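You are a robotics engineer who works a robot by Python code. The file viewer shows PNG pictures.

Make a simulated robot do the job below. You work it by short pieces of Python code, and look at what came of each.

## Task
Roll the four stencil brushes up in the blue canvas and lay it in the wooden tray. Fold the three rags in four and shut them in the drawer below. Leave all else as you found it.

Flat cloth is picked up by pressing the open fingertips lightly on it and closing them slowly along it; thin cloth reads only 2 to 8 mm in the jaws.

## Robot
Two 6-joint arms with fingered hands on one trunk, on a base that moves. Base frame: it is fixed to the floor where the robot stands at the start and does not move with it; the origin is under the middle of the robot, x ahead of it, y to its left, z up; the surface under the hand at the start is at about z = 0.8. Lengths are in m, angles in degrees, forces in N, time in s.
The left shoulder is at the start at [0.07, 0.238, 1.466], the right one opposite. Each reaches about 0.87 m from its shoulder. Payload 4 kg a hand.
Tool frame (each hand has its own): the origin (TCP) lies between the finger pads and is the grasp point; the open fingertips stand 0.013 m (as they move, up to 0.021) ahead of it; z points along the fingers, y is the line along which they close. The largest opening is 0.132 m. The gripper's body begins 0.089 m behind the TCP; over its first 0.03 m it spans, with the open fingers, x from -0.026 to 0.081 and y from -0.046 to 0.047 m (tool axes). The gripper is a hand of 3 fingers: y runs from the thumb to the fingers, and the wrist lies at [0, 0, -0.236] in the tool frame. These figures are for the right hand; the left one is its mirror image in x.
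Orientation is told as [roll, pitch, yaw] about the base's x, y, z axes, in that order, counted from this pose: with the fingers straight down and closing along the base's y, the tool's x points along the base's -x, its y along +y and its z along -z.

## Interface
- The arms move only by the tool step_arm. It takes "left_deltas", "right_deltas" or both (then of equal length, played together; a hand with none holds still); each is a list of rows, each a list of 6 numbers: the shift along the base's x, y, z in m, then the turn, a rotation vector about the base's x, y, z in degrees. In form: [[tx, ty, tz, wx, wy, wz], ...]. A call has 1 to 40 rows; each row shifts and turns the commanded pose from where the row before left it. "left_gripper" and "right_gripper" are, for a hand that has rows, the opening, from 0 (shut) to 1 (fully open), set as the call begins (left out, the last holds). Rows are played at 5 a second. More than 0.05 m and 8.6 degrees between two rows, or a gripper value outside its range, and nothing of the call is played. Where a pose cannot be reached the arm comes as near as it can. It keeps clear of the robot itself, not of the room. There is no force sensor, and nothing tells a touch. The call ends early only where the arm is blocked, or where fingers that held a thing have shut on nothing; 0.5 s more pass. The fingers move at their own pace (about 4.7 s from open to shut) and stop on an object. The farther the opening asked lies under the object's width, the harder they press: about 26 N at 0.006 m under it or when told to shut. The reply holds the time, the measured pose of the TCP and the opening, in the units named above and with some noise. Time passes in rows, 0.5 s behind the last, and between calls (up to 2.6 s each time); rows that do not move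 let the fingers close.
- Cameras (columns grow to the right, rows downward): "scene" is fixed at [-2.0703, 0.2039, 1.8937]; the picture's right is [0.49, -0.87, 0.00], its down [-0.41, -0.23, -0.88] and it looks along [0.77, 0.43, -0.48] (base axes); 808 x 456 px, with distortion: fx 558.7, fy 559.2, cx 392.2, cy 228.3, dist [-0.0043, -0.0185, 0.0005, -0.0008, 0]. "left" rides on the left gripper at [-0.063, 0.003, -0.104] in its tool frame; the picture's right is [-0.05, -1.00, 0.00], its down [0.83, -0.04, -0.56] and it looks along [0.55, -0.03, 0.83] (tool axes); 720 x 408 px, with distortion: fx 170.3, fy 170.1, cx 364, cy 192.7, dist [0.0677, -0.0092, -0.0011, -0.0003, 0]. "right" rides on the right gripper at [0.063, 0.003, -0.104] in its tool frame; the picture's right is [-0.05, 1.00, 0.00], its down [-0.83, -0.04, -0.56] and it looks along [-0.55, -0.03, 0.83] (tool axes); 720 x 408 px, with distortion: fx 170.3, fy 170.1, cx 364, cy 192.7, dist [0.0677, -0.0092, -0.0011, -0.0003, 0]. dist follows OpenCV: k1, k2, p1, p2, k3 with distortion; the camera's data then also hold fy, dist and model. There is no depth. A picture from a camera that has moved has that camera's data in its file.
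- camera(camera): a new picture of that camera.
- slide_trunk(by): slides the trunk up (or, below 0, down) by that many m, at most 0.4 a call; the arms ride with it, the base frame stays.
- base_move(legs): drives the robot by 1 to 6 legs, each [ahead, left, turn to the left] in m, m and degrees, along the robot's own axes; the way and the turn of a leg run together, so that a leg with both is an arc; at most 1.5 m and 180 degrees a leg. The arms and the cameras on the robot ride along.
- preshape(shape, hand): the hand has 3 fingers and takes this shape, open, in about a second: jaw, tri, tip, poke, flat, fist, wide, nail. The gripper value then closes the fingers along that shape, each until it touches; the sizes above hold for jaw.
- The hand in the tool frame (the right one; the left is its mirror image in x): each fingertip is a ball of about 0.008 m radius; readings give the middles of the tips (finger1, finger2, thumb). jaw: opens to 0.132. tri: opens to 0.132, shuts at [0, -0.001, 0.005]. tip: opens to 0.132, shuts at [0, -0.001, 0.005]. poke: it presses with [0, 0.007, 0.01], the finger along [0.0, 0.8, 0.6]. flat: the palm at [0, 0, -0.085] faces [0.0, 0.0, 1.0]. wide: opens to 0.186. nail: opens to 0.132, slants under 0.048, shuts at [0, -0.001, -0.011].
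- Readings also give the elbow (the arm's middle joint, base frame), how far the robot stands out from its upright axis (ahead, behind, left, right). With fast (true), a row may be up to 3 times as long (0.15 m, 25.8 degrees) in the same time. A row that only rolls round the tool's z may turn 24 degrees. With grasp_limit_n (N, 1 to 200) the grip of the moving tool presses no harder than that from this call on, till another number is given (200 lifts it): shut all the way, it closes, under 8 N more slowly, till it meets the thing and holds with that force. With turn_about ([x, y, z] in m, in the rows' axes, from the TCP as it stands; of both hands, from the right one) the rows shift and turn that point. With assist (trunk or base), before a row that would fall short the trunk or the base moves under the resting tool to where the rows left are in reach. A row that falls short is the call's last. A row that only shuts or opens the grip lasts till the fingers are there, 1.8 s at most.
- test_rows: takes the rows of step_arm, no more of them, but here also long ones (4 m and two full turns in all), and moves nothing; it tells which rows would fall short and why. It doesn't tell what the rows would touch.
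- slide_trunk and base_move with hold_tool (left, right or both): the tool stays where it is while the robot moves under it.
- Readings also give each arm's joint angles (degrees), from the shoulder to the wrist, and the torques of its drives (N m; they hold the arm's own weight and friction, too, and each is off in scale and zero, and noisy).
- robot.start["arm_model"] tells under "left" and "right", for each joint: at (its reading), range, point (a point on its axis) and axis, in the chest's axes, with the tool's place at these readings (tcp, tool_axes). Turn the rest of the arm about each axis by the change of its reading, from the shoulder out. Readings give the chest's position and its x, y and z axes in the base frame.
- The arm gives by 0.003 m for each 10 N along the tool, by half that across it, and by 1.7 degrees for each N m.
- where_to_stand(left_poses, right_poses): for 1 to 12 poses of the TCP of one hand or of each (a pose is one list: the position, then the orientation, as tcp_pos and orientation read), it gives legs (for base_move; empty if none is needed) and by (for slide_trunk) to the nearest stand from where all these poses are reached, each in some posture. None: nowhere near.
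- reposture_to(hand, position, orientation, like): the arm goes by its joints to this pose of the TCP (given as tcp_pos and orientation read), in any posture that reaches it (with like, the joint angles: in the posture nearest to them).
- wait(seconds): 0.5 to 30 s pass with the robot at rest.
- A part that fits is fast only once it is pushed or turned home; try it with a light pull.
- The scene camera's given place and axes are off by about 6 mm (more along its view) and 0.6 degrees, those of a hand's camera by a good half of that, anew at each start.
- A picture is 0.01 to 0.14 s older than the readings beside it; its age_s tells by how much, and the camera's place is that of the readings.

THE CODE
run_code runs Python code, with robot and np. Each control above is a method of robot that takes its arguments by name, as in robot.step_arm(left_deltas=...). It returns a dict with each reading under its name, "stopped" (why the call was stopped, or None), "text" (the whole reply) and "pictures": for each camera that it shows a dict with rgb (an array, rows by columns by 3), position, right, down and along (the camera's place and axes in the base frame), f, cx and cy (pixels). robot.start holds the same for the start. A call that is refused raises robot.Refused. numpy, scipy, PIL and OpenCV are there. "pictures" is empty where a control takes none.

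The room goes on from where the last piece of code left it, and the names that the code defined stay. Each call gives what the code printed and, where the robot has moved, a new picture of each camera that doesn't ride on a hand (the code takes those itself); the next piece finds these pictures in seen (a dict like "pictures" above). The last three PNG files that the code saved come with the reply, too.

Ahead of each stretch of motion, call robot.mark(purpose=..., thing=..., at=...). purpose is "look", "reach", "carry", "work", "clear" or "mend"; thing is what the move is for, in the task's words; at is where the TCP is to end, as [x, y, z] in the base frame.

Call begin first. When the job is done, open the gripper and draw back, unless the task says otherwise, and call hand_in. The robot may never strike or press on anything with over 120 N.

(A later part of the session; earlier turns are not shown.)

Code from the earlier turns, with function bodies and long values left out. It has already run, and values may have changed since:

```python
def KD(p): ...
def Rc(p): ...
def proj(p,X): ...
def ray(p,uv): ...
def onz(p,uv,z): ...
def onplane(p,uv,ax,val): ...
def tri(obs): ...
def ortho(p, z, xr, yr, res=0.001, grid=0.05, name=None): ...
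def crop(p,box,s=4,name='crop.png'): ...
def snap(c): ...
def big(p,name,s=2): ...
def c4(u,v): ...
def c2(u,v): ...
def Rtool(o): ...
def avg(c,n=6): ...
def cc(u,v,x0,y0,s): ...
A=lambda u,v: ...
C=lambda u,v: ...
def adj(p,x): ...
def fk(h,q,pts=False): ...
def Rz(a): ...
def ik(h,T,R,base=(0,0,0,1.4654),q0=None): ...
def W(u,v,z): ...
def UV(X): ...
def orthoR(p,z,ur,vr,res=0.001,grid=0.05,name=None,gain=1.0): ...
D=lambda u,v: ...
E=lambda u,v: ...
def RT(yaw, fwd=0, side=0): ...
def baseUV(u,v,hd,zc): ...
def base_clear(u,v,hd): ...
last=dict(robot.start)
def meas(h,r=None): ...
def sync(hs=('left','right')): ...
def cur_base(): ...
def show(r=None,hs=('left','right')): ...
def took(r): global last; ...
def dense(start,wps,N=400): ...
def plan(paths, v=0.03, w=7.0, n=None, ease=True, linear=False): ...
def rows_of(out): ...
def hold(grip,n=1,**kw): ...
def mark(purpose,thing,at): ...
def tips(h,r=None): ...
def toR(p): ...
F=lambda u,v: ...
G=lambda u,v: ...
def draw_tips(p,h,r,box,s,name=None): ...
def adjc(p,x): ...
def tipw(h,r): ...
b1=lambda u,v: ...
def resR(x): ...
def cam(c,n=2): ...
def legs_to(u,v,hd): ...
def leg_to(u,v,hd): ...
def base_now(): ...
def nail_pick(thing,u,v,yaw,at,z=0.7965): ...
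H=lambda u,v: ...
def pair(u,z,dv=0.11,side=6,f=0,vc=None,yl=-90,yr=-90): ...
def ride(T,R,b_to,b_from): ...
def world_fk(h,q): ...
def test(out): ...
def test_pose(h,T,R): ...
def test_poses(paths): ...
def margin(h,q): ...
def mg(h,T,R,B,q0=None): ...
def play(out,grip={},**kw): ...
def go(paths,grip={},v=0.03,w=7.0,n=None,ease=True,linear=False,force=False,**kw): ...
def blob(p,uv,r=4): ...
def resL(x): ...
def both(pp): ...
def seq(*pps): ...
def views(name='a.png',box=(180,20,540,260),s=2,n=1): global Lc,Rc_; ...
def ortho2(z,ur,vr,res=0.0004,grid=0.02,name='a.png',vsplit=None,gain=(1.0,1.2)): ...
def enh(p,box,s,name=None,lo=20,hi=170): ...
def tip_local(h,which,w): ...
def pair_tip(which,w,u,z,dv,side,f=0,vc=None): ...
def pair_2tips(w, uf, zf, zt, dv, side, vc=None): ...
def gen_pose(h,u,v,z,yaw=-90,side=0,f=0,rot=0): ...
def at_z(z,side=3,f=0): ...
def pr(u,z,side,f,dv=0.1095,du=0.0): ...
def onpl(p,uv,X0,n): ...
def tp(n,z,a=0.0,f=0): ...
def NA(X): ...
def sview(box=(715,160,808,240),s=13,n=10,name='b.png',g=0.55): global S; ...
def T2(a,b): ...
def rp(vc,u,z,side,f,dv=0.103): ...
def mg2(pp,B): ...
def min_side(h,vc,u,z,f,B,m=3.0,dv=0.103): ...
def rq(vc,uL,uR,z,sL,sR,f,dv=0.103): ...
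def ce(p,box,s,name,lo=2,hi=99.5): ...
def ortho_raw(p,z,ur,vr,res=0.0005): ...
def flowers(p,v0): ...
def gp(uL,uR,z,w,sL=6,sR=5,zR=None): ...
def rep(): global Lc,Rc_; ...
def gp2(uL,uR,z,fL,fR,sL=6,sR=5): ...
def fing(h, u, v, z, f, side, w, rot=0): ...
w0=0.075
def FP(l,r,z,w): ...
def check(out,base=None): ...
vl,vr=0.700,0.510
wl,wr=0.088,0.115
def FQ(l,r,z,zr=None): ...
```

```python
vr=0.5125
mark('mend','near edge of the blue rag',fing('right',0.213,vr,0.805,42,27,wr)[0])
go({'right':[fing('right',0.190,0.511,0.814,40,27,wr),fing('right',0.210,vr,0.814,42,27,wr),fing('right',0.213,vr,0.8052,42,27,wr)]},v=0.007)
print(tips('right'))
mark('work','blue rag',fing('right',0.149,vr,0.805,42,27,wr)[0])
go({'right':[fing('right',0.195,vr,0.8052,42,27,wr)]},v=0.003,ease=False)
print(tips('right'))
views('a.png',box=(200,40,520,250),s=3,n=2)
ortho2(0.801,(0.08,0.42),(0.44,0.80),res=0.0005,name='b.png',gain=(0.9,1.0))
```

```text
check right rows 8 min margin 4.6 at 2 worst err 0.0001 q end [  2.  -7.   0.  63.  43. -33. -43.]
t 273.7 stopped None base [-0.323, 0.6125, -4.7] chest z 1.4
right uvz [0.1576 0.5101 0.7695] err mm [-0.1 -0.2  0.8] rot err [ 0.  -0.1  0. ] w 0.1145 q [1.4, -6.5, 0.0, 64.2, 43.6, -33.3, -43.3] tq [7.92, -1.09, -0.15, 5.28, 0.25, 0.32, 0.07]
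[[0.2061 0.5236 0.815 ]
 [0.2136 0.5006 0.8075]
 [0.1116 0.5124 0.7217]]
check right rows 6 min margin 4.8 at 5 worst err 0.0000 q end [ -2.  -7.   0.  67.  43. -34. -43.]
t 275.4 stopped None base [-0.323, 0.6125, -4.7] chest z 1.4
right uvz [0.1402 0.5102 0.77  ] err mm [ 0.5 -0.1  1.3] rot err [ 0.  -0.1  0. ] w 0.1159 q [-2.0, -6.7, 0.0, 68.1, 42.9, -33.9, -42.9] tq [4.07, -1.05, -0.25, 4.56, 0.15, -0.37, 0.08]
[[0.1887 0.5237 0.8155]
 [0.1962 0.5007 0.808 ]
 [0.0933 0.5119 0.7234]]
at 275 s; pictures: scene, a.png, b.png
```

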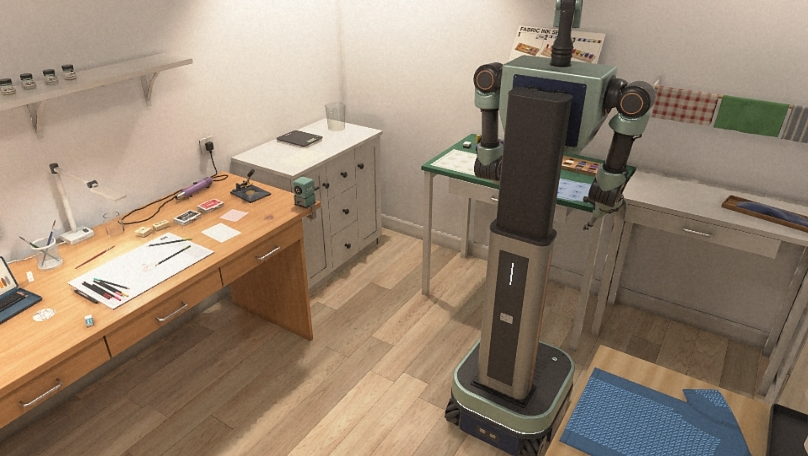

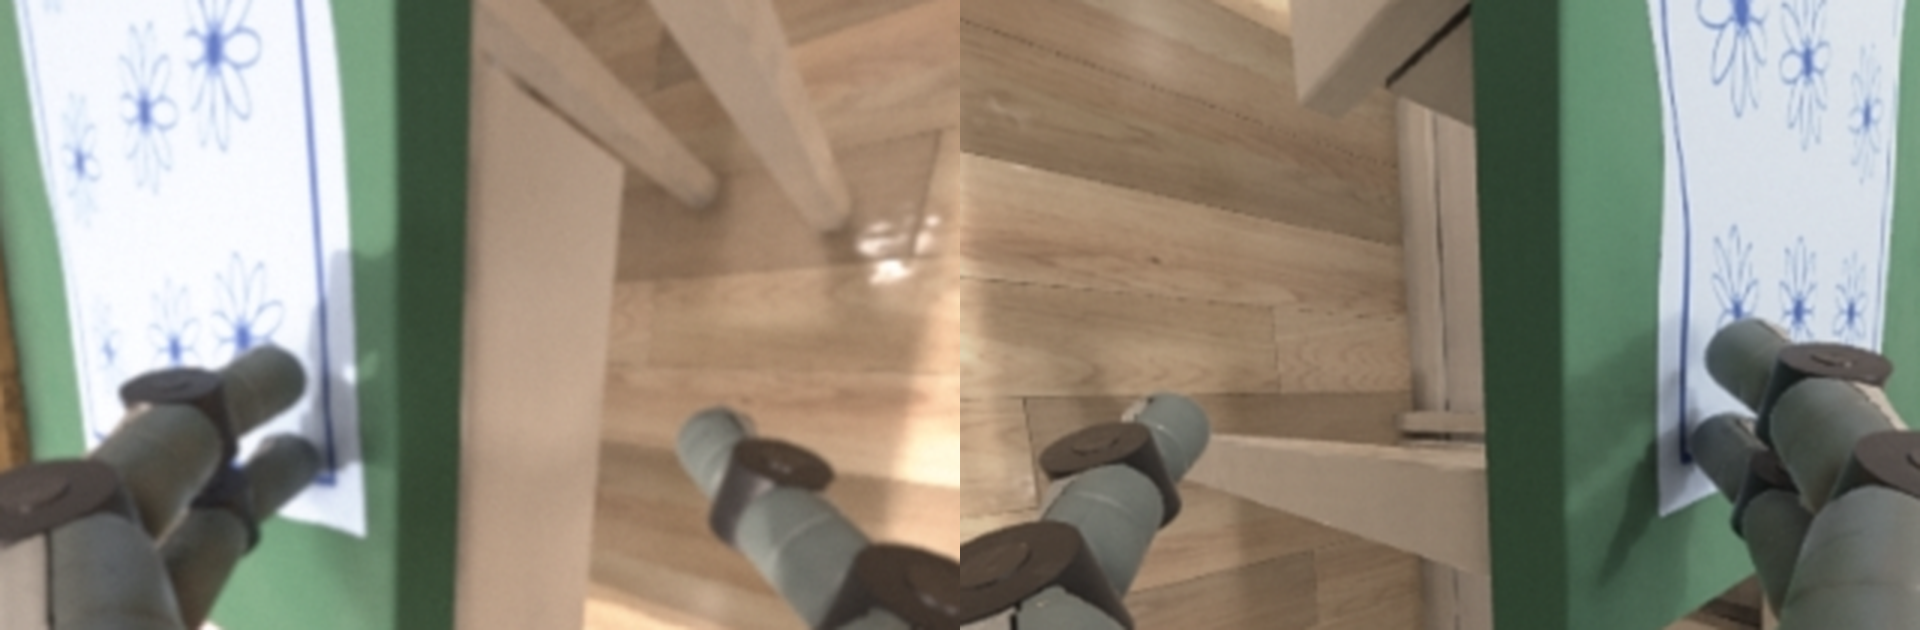

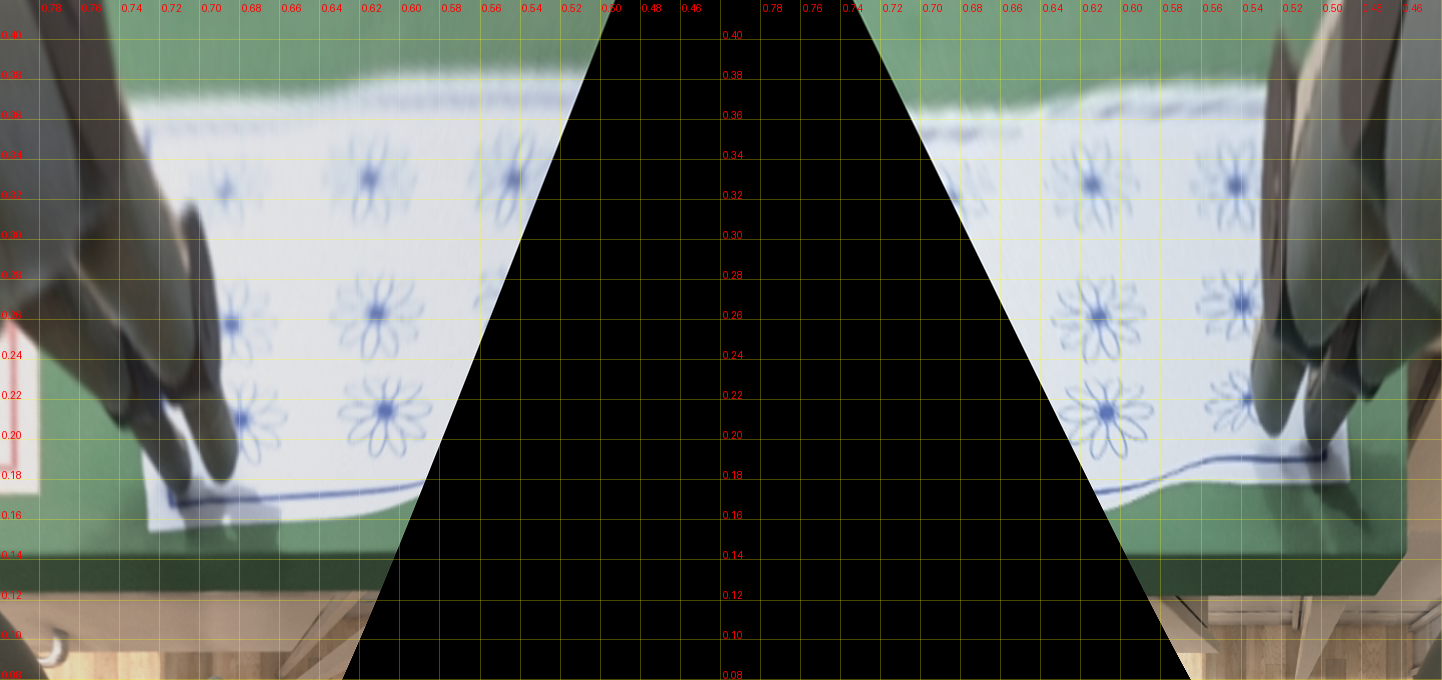

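```python
def FQ(l,r,z,zr=None): return {'left':fing('left',l[0],vl,z,l[1],l[2],wl),'right':fing('right',r[0],vr,zr or z,r[1],r[2],wr)}
go(seq(FQ((0.172,40,23),(0.175,42,27),0.8080,0.8050),FQ((0.158,41,23),(0.158,42,27),0.8080,0.8050)),v=0.003,ease=False)
print(tips('left')); print(tips('right'))
views('a.png',box=(200,40,520,250),s=3,n=2)
ortho2(0.801,(0.08,0.42),(0.44,0.80),res=0.0005,name='b.png',gain=(0.9,1.0))
```

```text
check left rows 13 min margin 5.7 at 12 worst err 0.0000 q end [ -9.  -4.   0.  79.  36. -36. -34.]
check right rows 13 min margin 4.3 at 12 worst err 0.0000 q end [ -8.  -7.   0.  74.  43. -34. -44.]
t 278.4 stopped None base [-0.323, 0.6125, -4.7] chest z 1.4
left uvz [0.1135 0.7014 0.7816] err mm [ 0.9 -0.6  0.7] rot err [-0.1 -0.4  0.1] w 0.0882 q [-9.4, -4.2, 0.0, 79.6, 36.2, -35.6, -34.0] tq [0.95, -0.32, 0.33, 2.55, 0.15, -0.54, 0.15]
right uvz [0.1049 0.5101 0.7705] err mm [ 2.3 -0.1  2. ] rot err [-0.  -0.3  0.1] w 0.1154 q [-8.4, -7.2, 0.0, 74.5, 42.9, -34.1, -43.9] tq [1.22, -1.64, -0.16, 3.26, -0.01, -0.71, 0.14]
[[0.1524 0.6886 0.8165]
 [0.1583 0.7107 0.8095]
 [0.0762 0.6998 0.7429]]
[[0.1533 0.5237 0.8162]
 [0.1601 0.5011 0.8081]
 [0.0582 0.5118 0.7237]]
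at 278 s; pictures: scene, a.png, b.png
```

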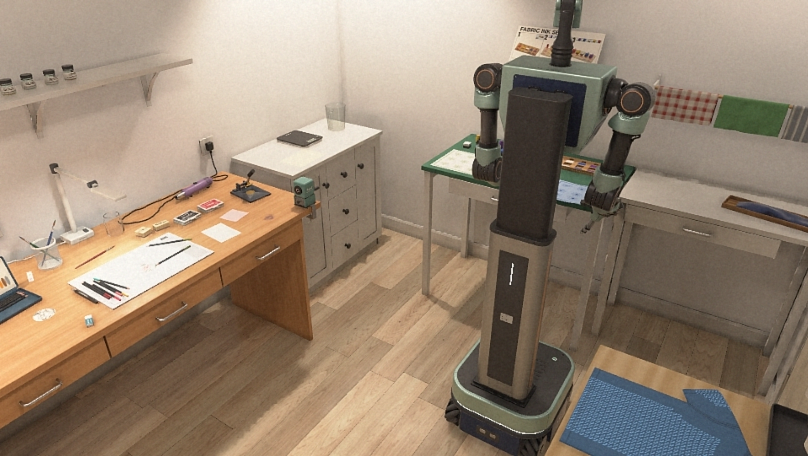

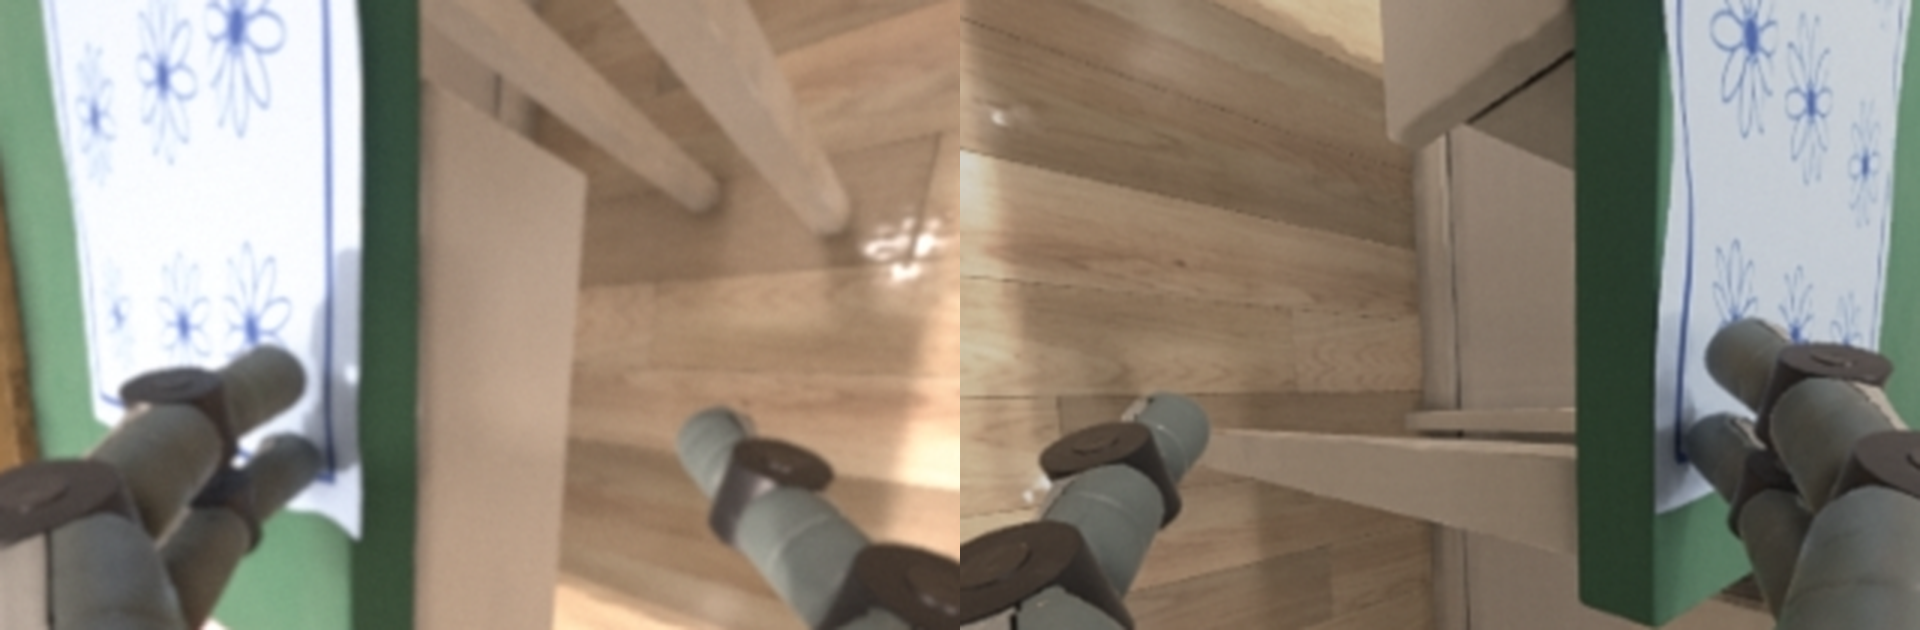

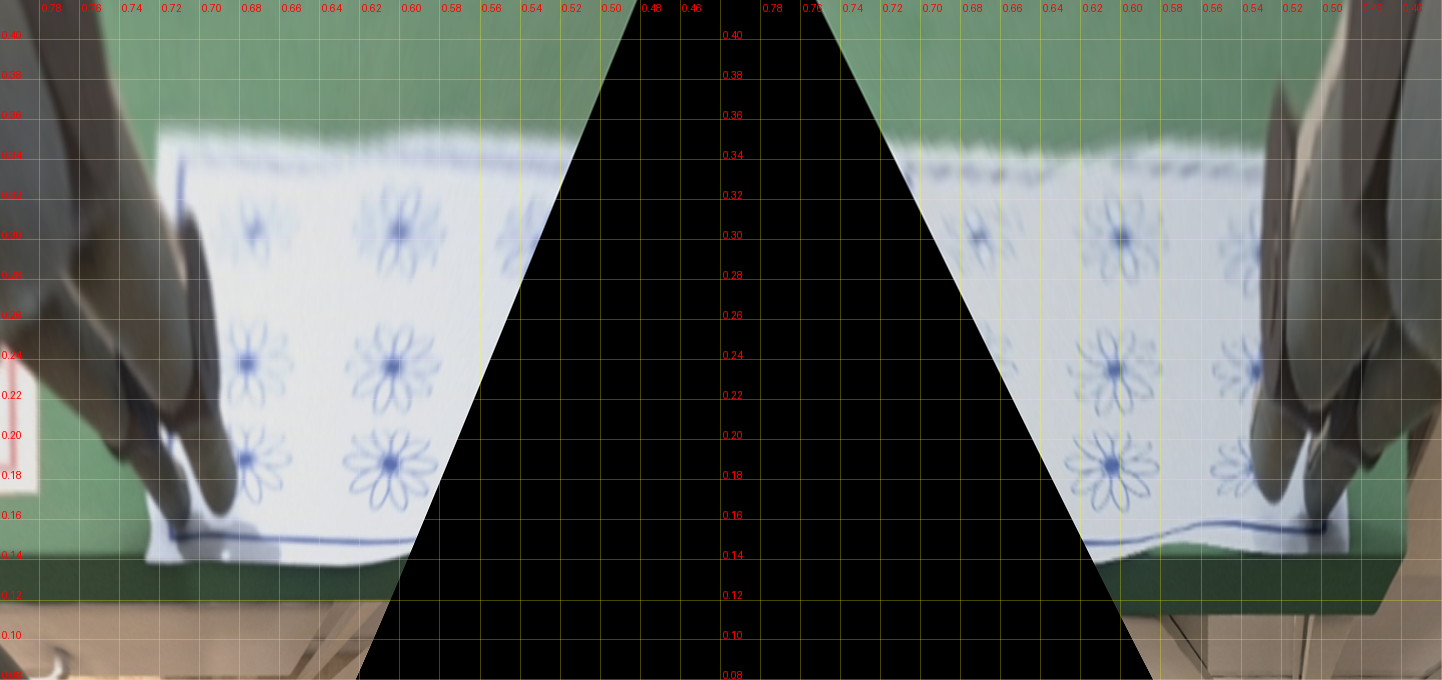

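```python
go(seq(FQ((0.1465,43,23),(0.1455,44,27),0.8080,0.8052)),v=0.003,ease=False)
print(tips('left')); print(tips('right'))
views('a.png',box=(240,90,480,250),s=4,n=3)
ortho2(0.801,(0.08,0.42),(0.44,0.80),res=0.0005,name='b.png',gain=(0.9,1.0))
sview((540,165,630,225),14,8,'c.png',g=0.9)
```

```text
check left rows 4 min margin 5.6 at 3 worst err 0.0001 q end [-11.  -4.   0.  80.  40. -33. -38.]
check right rows 4 min margin 4.3 at 3 worst err 0.0001 q end [-10.  -7.   0.  74.  47. -32. -49.]
t 279.7 stopped None base [-0.323, 0.6125, -4.7] chest z 1.4
left uvz [0.1032 0.7014 0.7798] err mm [ 1.1 -0.5  0.5] rot err [-0.1  0.   0.1] w 0.0885 q [-11.4, -4.2, 0.0, 80.2, 39.2, -33.4, -37.7] tq [0.85, -0.71, 0.3, 2.76, 0.17, -0.51, 0.13]
right uvz [0.0943 0.5097 0.7692] err mm [ 2.8 -0.5  2.4] rot err [ 0.1 -0.3  0.1] w 0.1154 q [-10.4, -7.1, 0.0, 75.0, 47.5, -32.2, -49.2] tq [0.25, -1.9, -0.14, 3.32, -0.19, -0.69, 0.16]
[[0.1411 0.6886 0.8158]
 [0.1484 0.71   0.8085]
 [0.067  0.6998 0.7401]]
[[0.1411 0.5232 0.8165]
 [0.1479 0.5016 0.8063]
 [0.0492 0.5115 0.7208]]
at 280 s; pictures: scene, a.png, b.png, c.png
```

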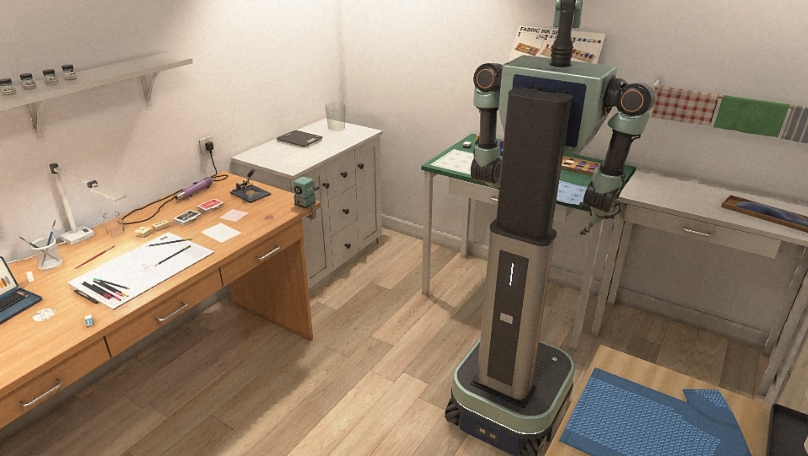

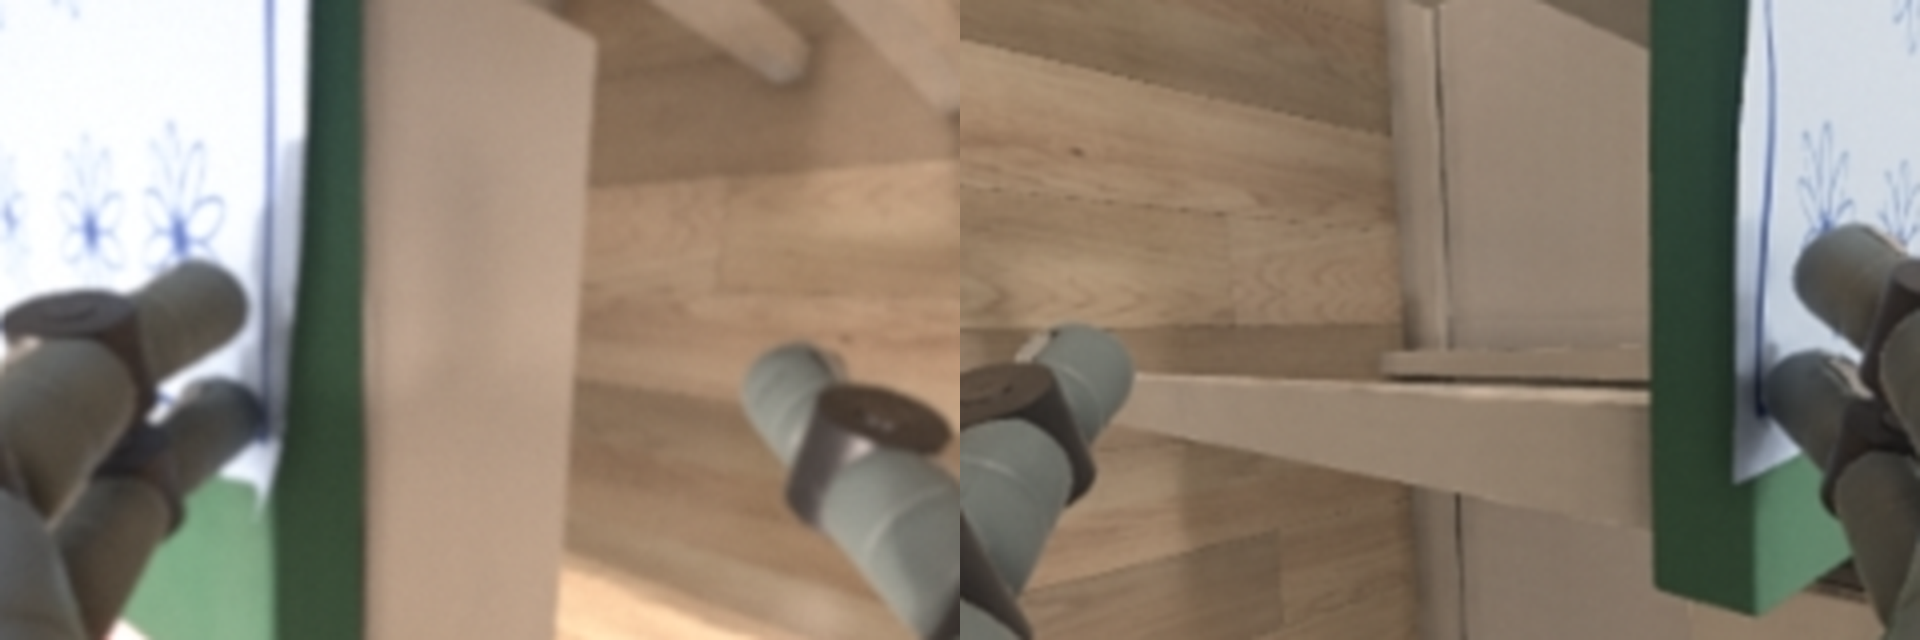

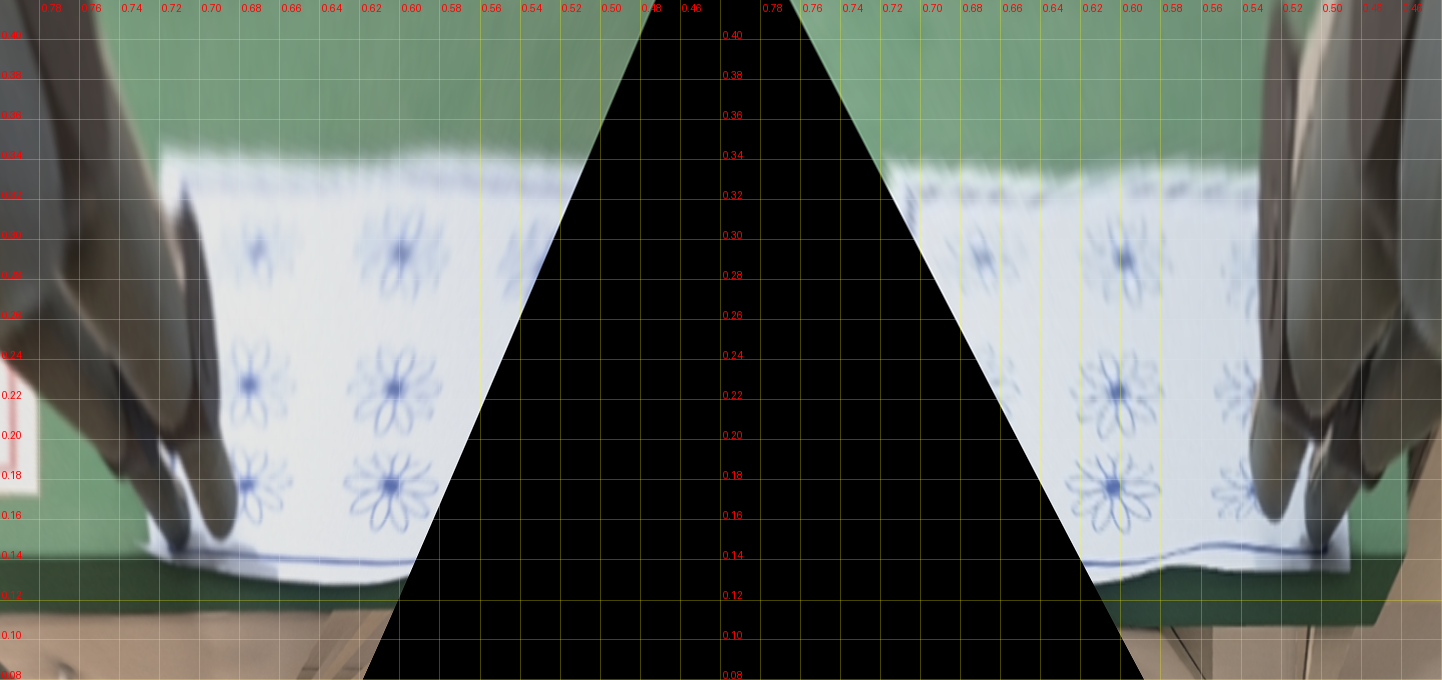

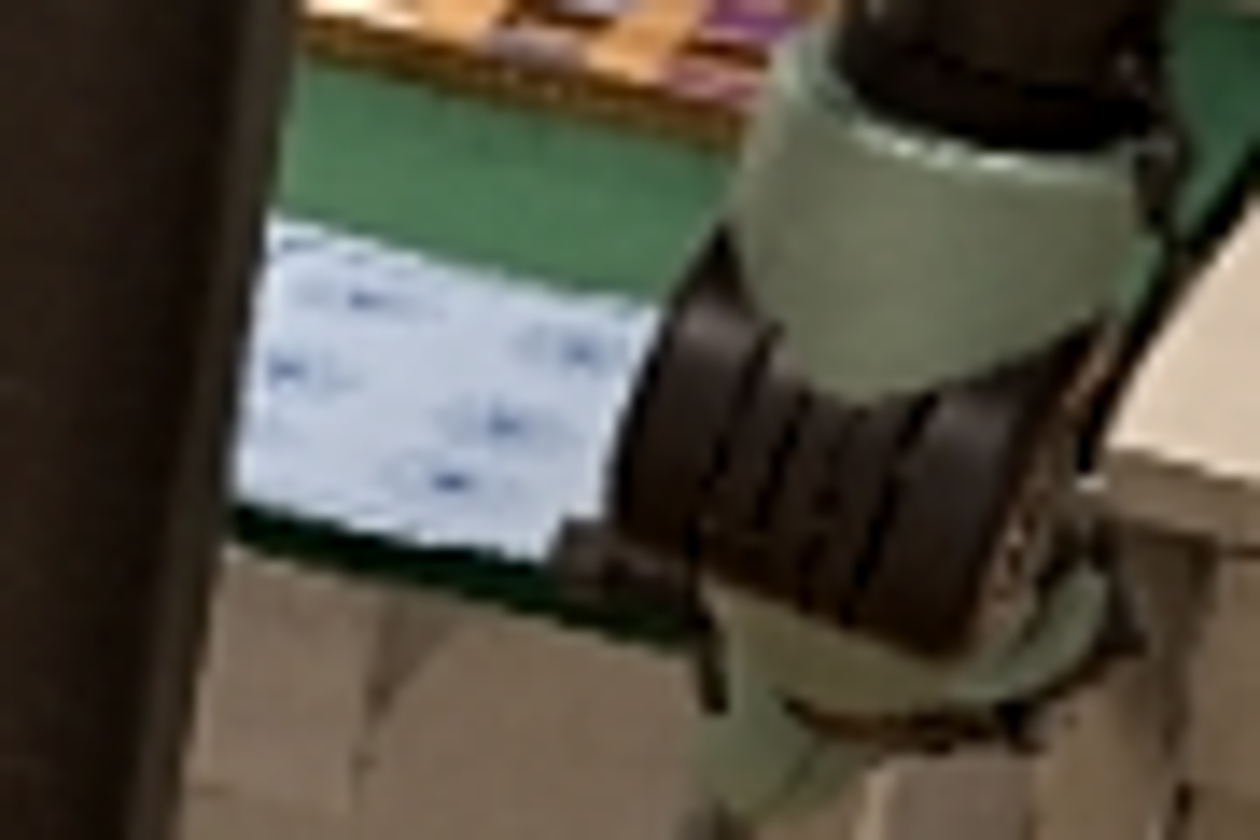

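```python
def FW(l,r,zl,zr,wl_,wr_): return {'left':fing('left',l[0],vl,zl,l[1],l[2],wl_),'right':fing('right',r[0],vr,zr,r[1],r[2],wr_)}
go(seq(FW((0.147,43,23),(0.147,44,27),0.818,0.817,0.088,0.115)),v=0.006,n=2,ease=False)
go(seq(FW((0.160,45,23),(0.160,45,27),0.820,0.820,0.07,0.085),FW((0.175,46,23),(0.175,46,27),0.816,0.816,0.055,0.055)),grip={'left':0.055,'right':0.055},n=12,ease=False)
print(tips('left')); print(tips('right'))
views('a.png',box=(240,90,480,250),s=4,n=2)
ortho2(0.801,(0.08,0.42),(0.44,0.80),res=0.0005,name='b.png',gain=(0.9,1.0))
```

```text
check left rows 2 min margin 5.5 at 1 worst err 0.0001 q end [-12.  -4.   0.  83.  38. -35. -36.]
check right rows 2 min margin 3.9 at 1 worst err 0.0000 q end [-11.  -8.   0.  78.  44. -34. -46.]
t 280.7 stopped None base [-0.3231, 0.6125, -4.7] chest z 1.3999
left uvz [0.1021 0.7013 0.788 ] err mm [-0.5 -0.6 -1.3] rot err [-0.1  0.4  0. ] w 0.0851 q [-12.2, -4.4, 0.0, 82.8, 37.2, -35.1, -35.4] tq [4.57, -1.5, 0.32, 5.23, 0.46, 0.29, 0.07]
right uvz [0.0933 0.5099 0.7786] err mm [ 0.3 -0.3 -0. ] rot err [0.2 0.3 0.2] w 0.1128 q [-11.4, -7.4, 0.0, 78.1, 44.4, -34.0, -45.8] tq [5.14, -2.16, -0.19, 5.93, 0.46, 0.25, 0.02]
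check left rows 12 min margin 5.5 at 0 worst err 0.0001 q end [ -6.  -4.   0.  77.  40. -33. -38.]
check right rows 12 min margin 3.9 at 2 worst err 0.0000 q end [ -5.  -7.   0.  74.  43. -34. -44.]
t 283.4 stopped None base [-0.323, 0.6125, -4.7] chest z 1.3999
left uvz [0.1438 0.701  0.7953] err mm [ 0.2 -1.  -1.6] rot err [ 0.  -0.  -0.1] w 0.0557 q [-6.5, -4.1, 0.0, 77.3, 40.2, -32.5, -38.9] tq [5.85, -0.71, 0.3, 5.55, 0.47, 0.33, 0.05]
right uvz [0.1438 0.5099 0.797 ] err mm [ 0.6 -0.3 -0.3] rot err [0.1 0.  0.2] w 0.0546 q [-4.9, -7.1, 0.0, 74.5, 43.5, -34.1, -44.3] tq [6.7, -1.57, -0.12, 6.78, 0.33, 0.18, 0.06]
[[0.168  0.688  0.8212]
 [0.1741 0.7102 0.8135]
 [0.1207 0.6998 0.7671]]
[[0.167  0.5228 0.8231]
 [0.1754 0.5018 0.815 ]
 [0.1203 0.5117 0.7676]]
at 283 s; pictures: scene, a.png, b.png
```

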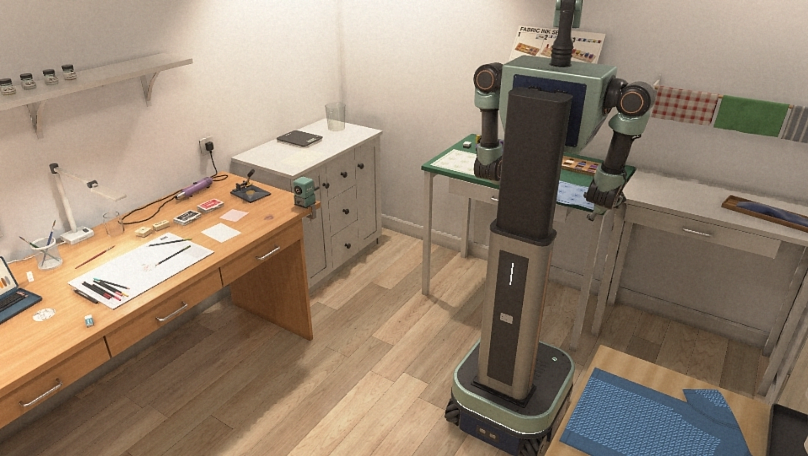

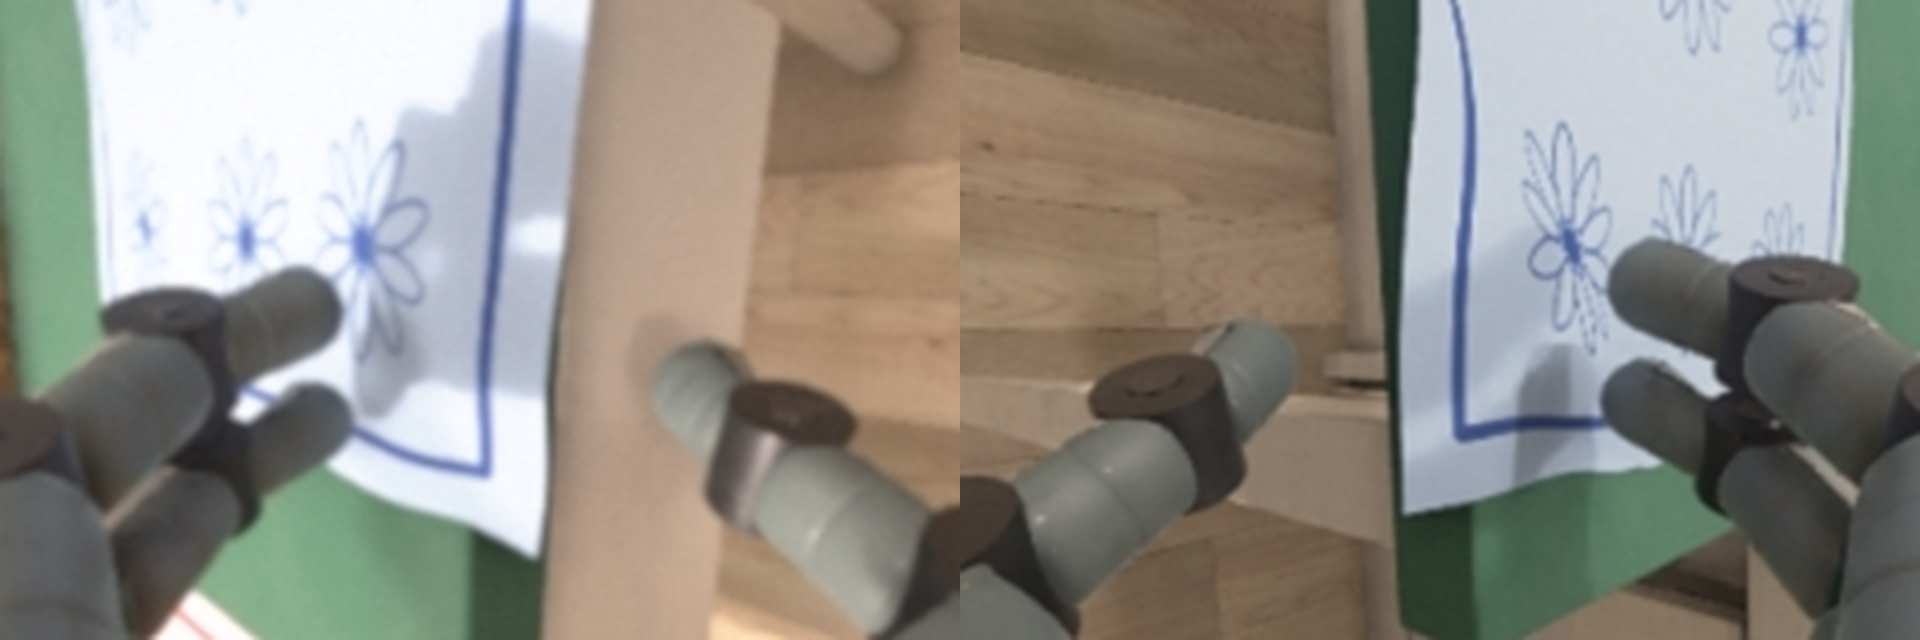

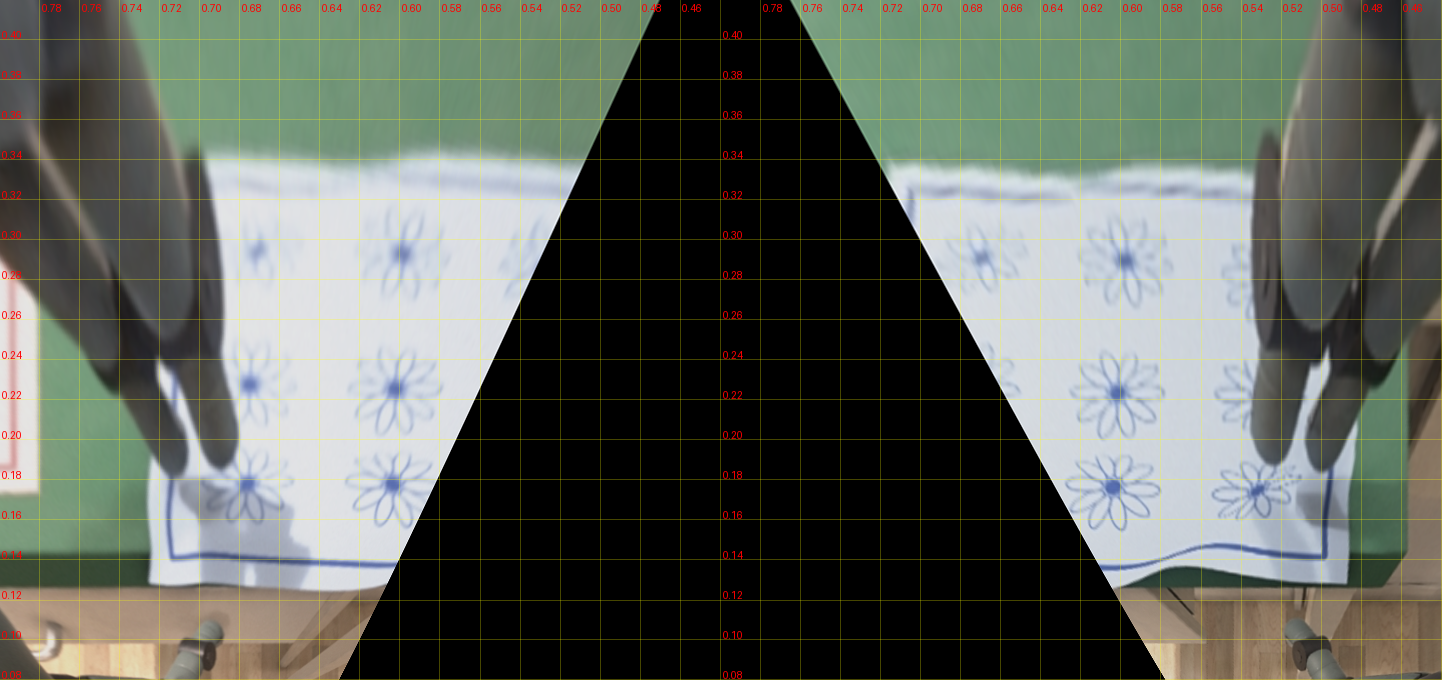

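```python
vr=0.511
go(seq(FW((0.178,46,23),(0.177,46,27),0.8085,0.8060,0.055,0.055)),v=0.004)
print(tips('left')[1],tips('right')[1])
go(seq(FW((0.156,47,23),(0.155,47,27),0.8085,0.8060,0.055,0.055)),v=0.003,ease=False)
print(tips('left')); print(tips('right'))
views('a.png',box=(240,90,480,250),s=4,n=2)
ortho2(0.801,(0.08,0.42),(0.44,0.80),res=0.0005,name='b.png',gain=(0.9,1.0))
```

```text
check left rows 5 min margin 5.8 at 0 worst err 0.0001 q end [ -5.  -4.   0.  75.  42. -31. -40.]
check right rows 5 min margin 4.3 at 0 worst err 0.0001 q end [ -3.  -7.   0.  71.  46. -33. -47.]
t 284.9 stopped None base [-0.323, 0.6125, -4.7] chest z 1.4
left uvz [0.1461 0.7013 0.7888] err mm [-0.5 -0.6 -0.6] rot err [ 0.  -0.1  0. ] w 0.056 q [-5.4, -4.0, 0.0, 74.8, 42.0, -31.2, -40.7] tq [5.69, -0.42, 0.38, 4.77, 0.36, 0.28, 0.1]
right uvz [0.1454 0.5088 0.7885] err mm [0.1 0.1 1.2] rot err [ 0.1 -0.2  0.1] w 0.0549 q [-3.7, -6.7, 0.0, 71.4, 46.1, -32.7, -46.9] tq [6.64, -1.33, -0.17, 5.49, 0.23, 0.39, 0.04]
[0.1776 0.7102 0.8085] [0.1775 0.5005 0.8077]
check left rows 8 min margin 5.7 at 7 worst err 0.0000 q end [ -9.  -4.   0.  78.  44. -30. -43.]
check right rows 8 min margin 4.4 at 7 worst err 0.0000 q end [ -7.  -7.   0.  74.  48. -32. -50.]
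t 287.0 stopped None base [-0.323, 0.6125, -4.7] chest z 1.4
left uvz [0.1254 0.7011 0.7881] err mm [ 0.4 -0.9 -0.8] rot err [ 0.  -0.1 -0. ] w 0.0563 q [-9.3, -4.1, 0.0, 77.9, 44.0, -30.3, -43.4] tq [1.93, -0.36, 0.35, 3.49, 0.21, -0.32, 0.11]
right uvz [0.125  0.508  0.7871] err mm [ 1.4 -0.7  0.3] rot err [-0.2  0.   0.1] w 0.0552 q [-7.5, -7.0, 0.0, 74.7, 47.3, -32.0, -49.2] tq [3.12, -2.29, -0.13, 4.44, 0.16, -0.35, 0.05]
[[0.1491 0.6881 0.8144]
 [0.1574 0.7094 0.8086]
 [0.1027 0.6999 0.7594]]
[[0.1477 0.521  0.8135]
 [0.158  0.4994 0.8073]
 [0.102  0.5097 0.7573]]
at 287 s; pictures: scene, a.png, b.png
```

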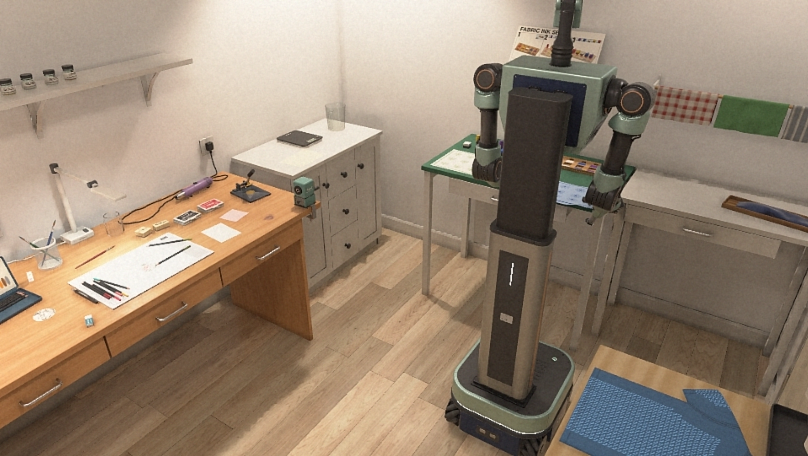

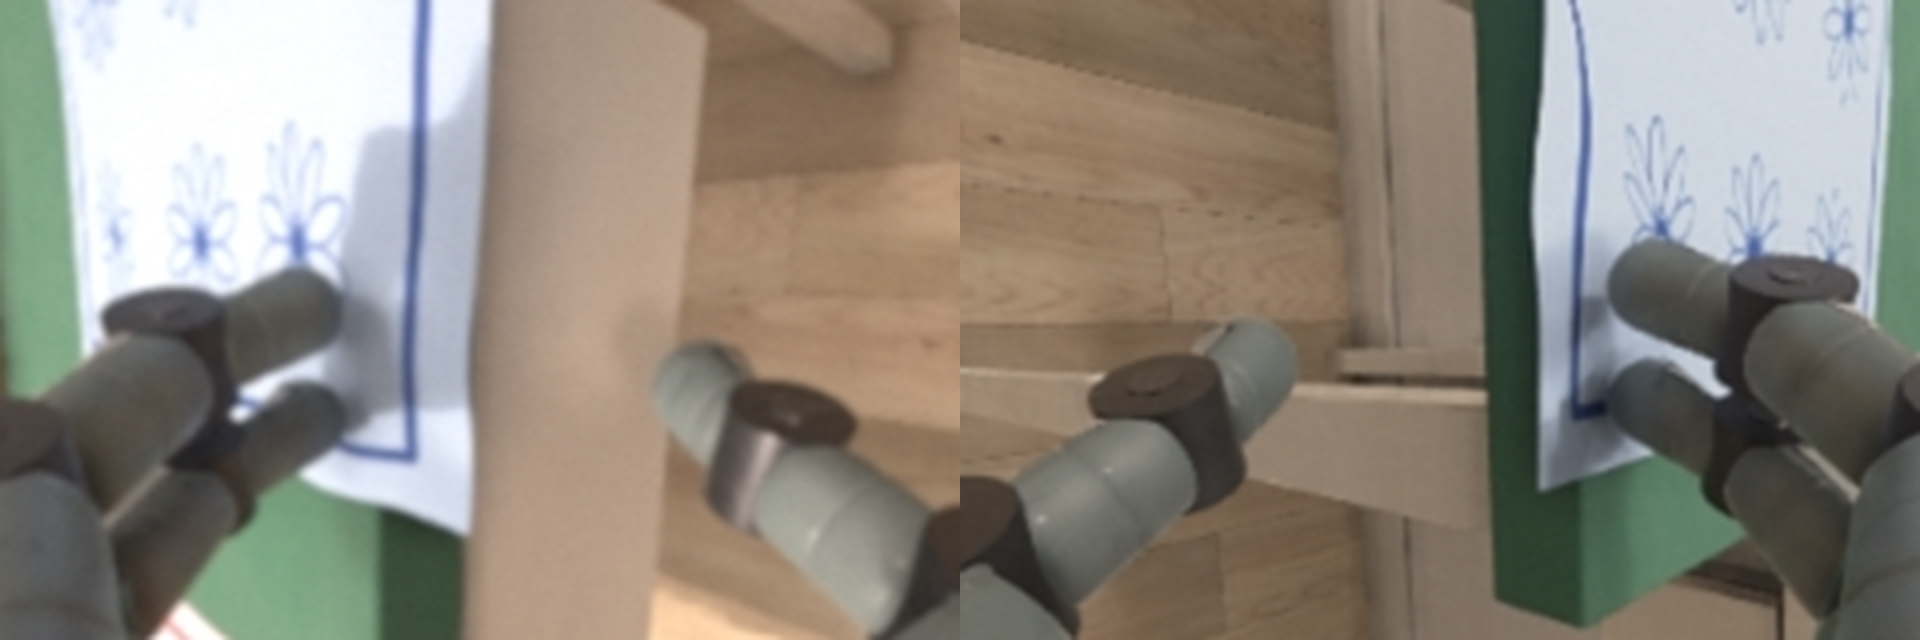

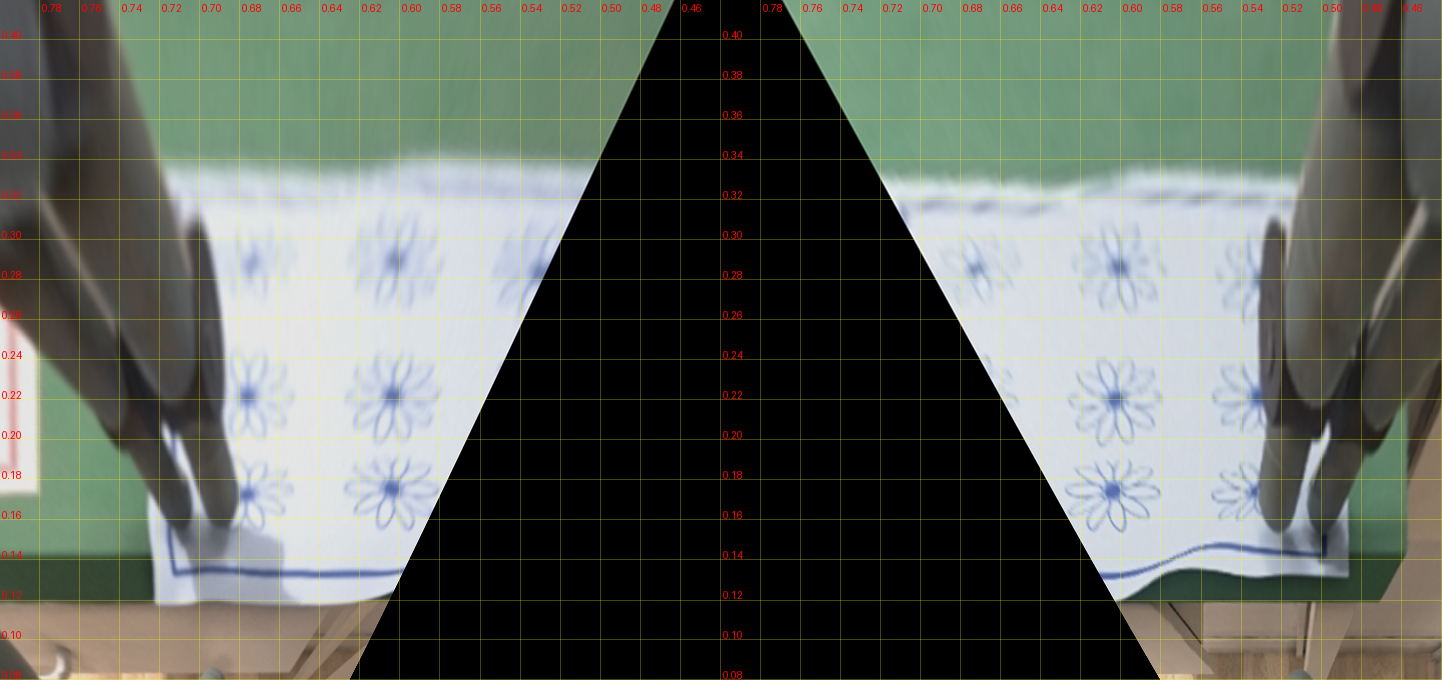

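```python
vr=0.5143
mark('mend','near edge of the blue rag',fing('right',0.152,vr,0.806,47,27,0.055)[0])
go({'right':[fing('right',0.160,0.512,0.814,47,27,0.055),fing('right',0.174,vr,0.813,47,27,0.055),fing('right',0.176,vr,0.8055,47,27,0.055)]},v=0.006)
print(tips('right')[1])
go({'right':[fing('right',0.152,vr,0.8055,47,27,0.055)],'left':[fing('left',0.151,vl,0.8085,47,23,0.055)]},v=0.003,ease=False)
print(tips('left')); print(tips('right'))
views('a.png',box=(240,90,480,250),s=4,n=2)
ortho2(0.801,(0.08,0.42),(0.44,0.80),res=0.0005,name='b.png',gain=(0.9,1.0))
```

```text
check right rows 8 min margin 4.1 at 4 worst err 0.0001 q end [ -4.  -7.   0.  70.  47. -31. -49.]
t 289.1 stopped None base [-0.323, 0.6125, -4.7] chest z 1.4
right uvz [0.1443 0.5117 0.7874] err mm [-0.2 -0.4  1.1] rot err [-0.2  0.   0.2] w 0.0552 q [-3.9, -7.1, 0.0, 71.1, 46.9, -31.7, -48.7] tq [6.73, -0.68, -0.15, 5.35, 0.26, 0.49, 0.08]
[0.1774 0.5031 0.8076]
check right rows 9 min margin 4.0 at 8 worst err 0.0001 q end [ -8.  -8.   0.  74.  47. -32. -50.]
check left rows 9 min margin 5.7 at 8 worst err 0.0000 q end [-10.  -4.   0.  79.  44. -30. -43.]
t 291.4 stopped None base [-0.323, 0.6125, -4.7] chest z 1.4
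right uvz [0.121  0.5117 0.7871] err mm [ 0.4 -0.3  0.8] rot err [-0.2  0.   0.1] w 0.0552 q [-8.2, -7.5, 0.0, 75.2, 46.9, -31.9, -49.3] tq [2.9, -2.17, -0.1, 4.16, 0.13, -0.39, 0.06]
left uvz [0.1213 0.7008 0.789 ] err mm [ 1.3 -1.2  0.1] rot err [ 0.  -0.1 -0. ] w 0.0554 q [-10.1, -4.2, 0.0, 78.7, 44.1, -30.2, -43.6] tq [0.56, -0.8, 0.35, 2.76, 0.07, -0.6, 0.16]
[[0.1449 0.6879 0.8153]
 [0.1526 0.7101 0.8089]
 [0.0987 0.6995 0.7603]]
[[0.1437 0.5247 0.8135]
 [0.154  0.5031 0.8073]
 [0.0981 0.5134 0.7573]]
at 291 s; pictures: scene, a.png, b.png
```

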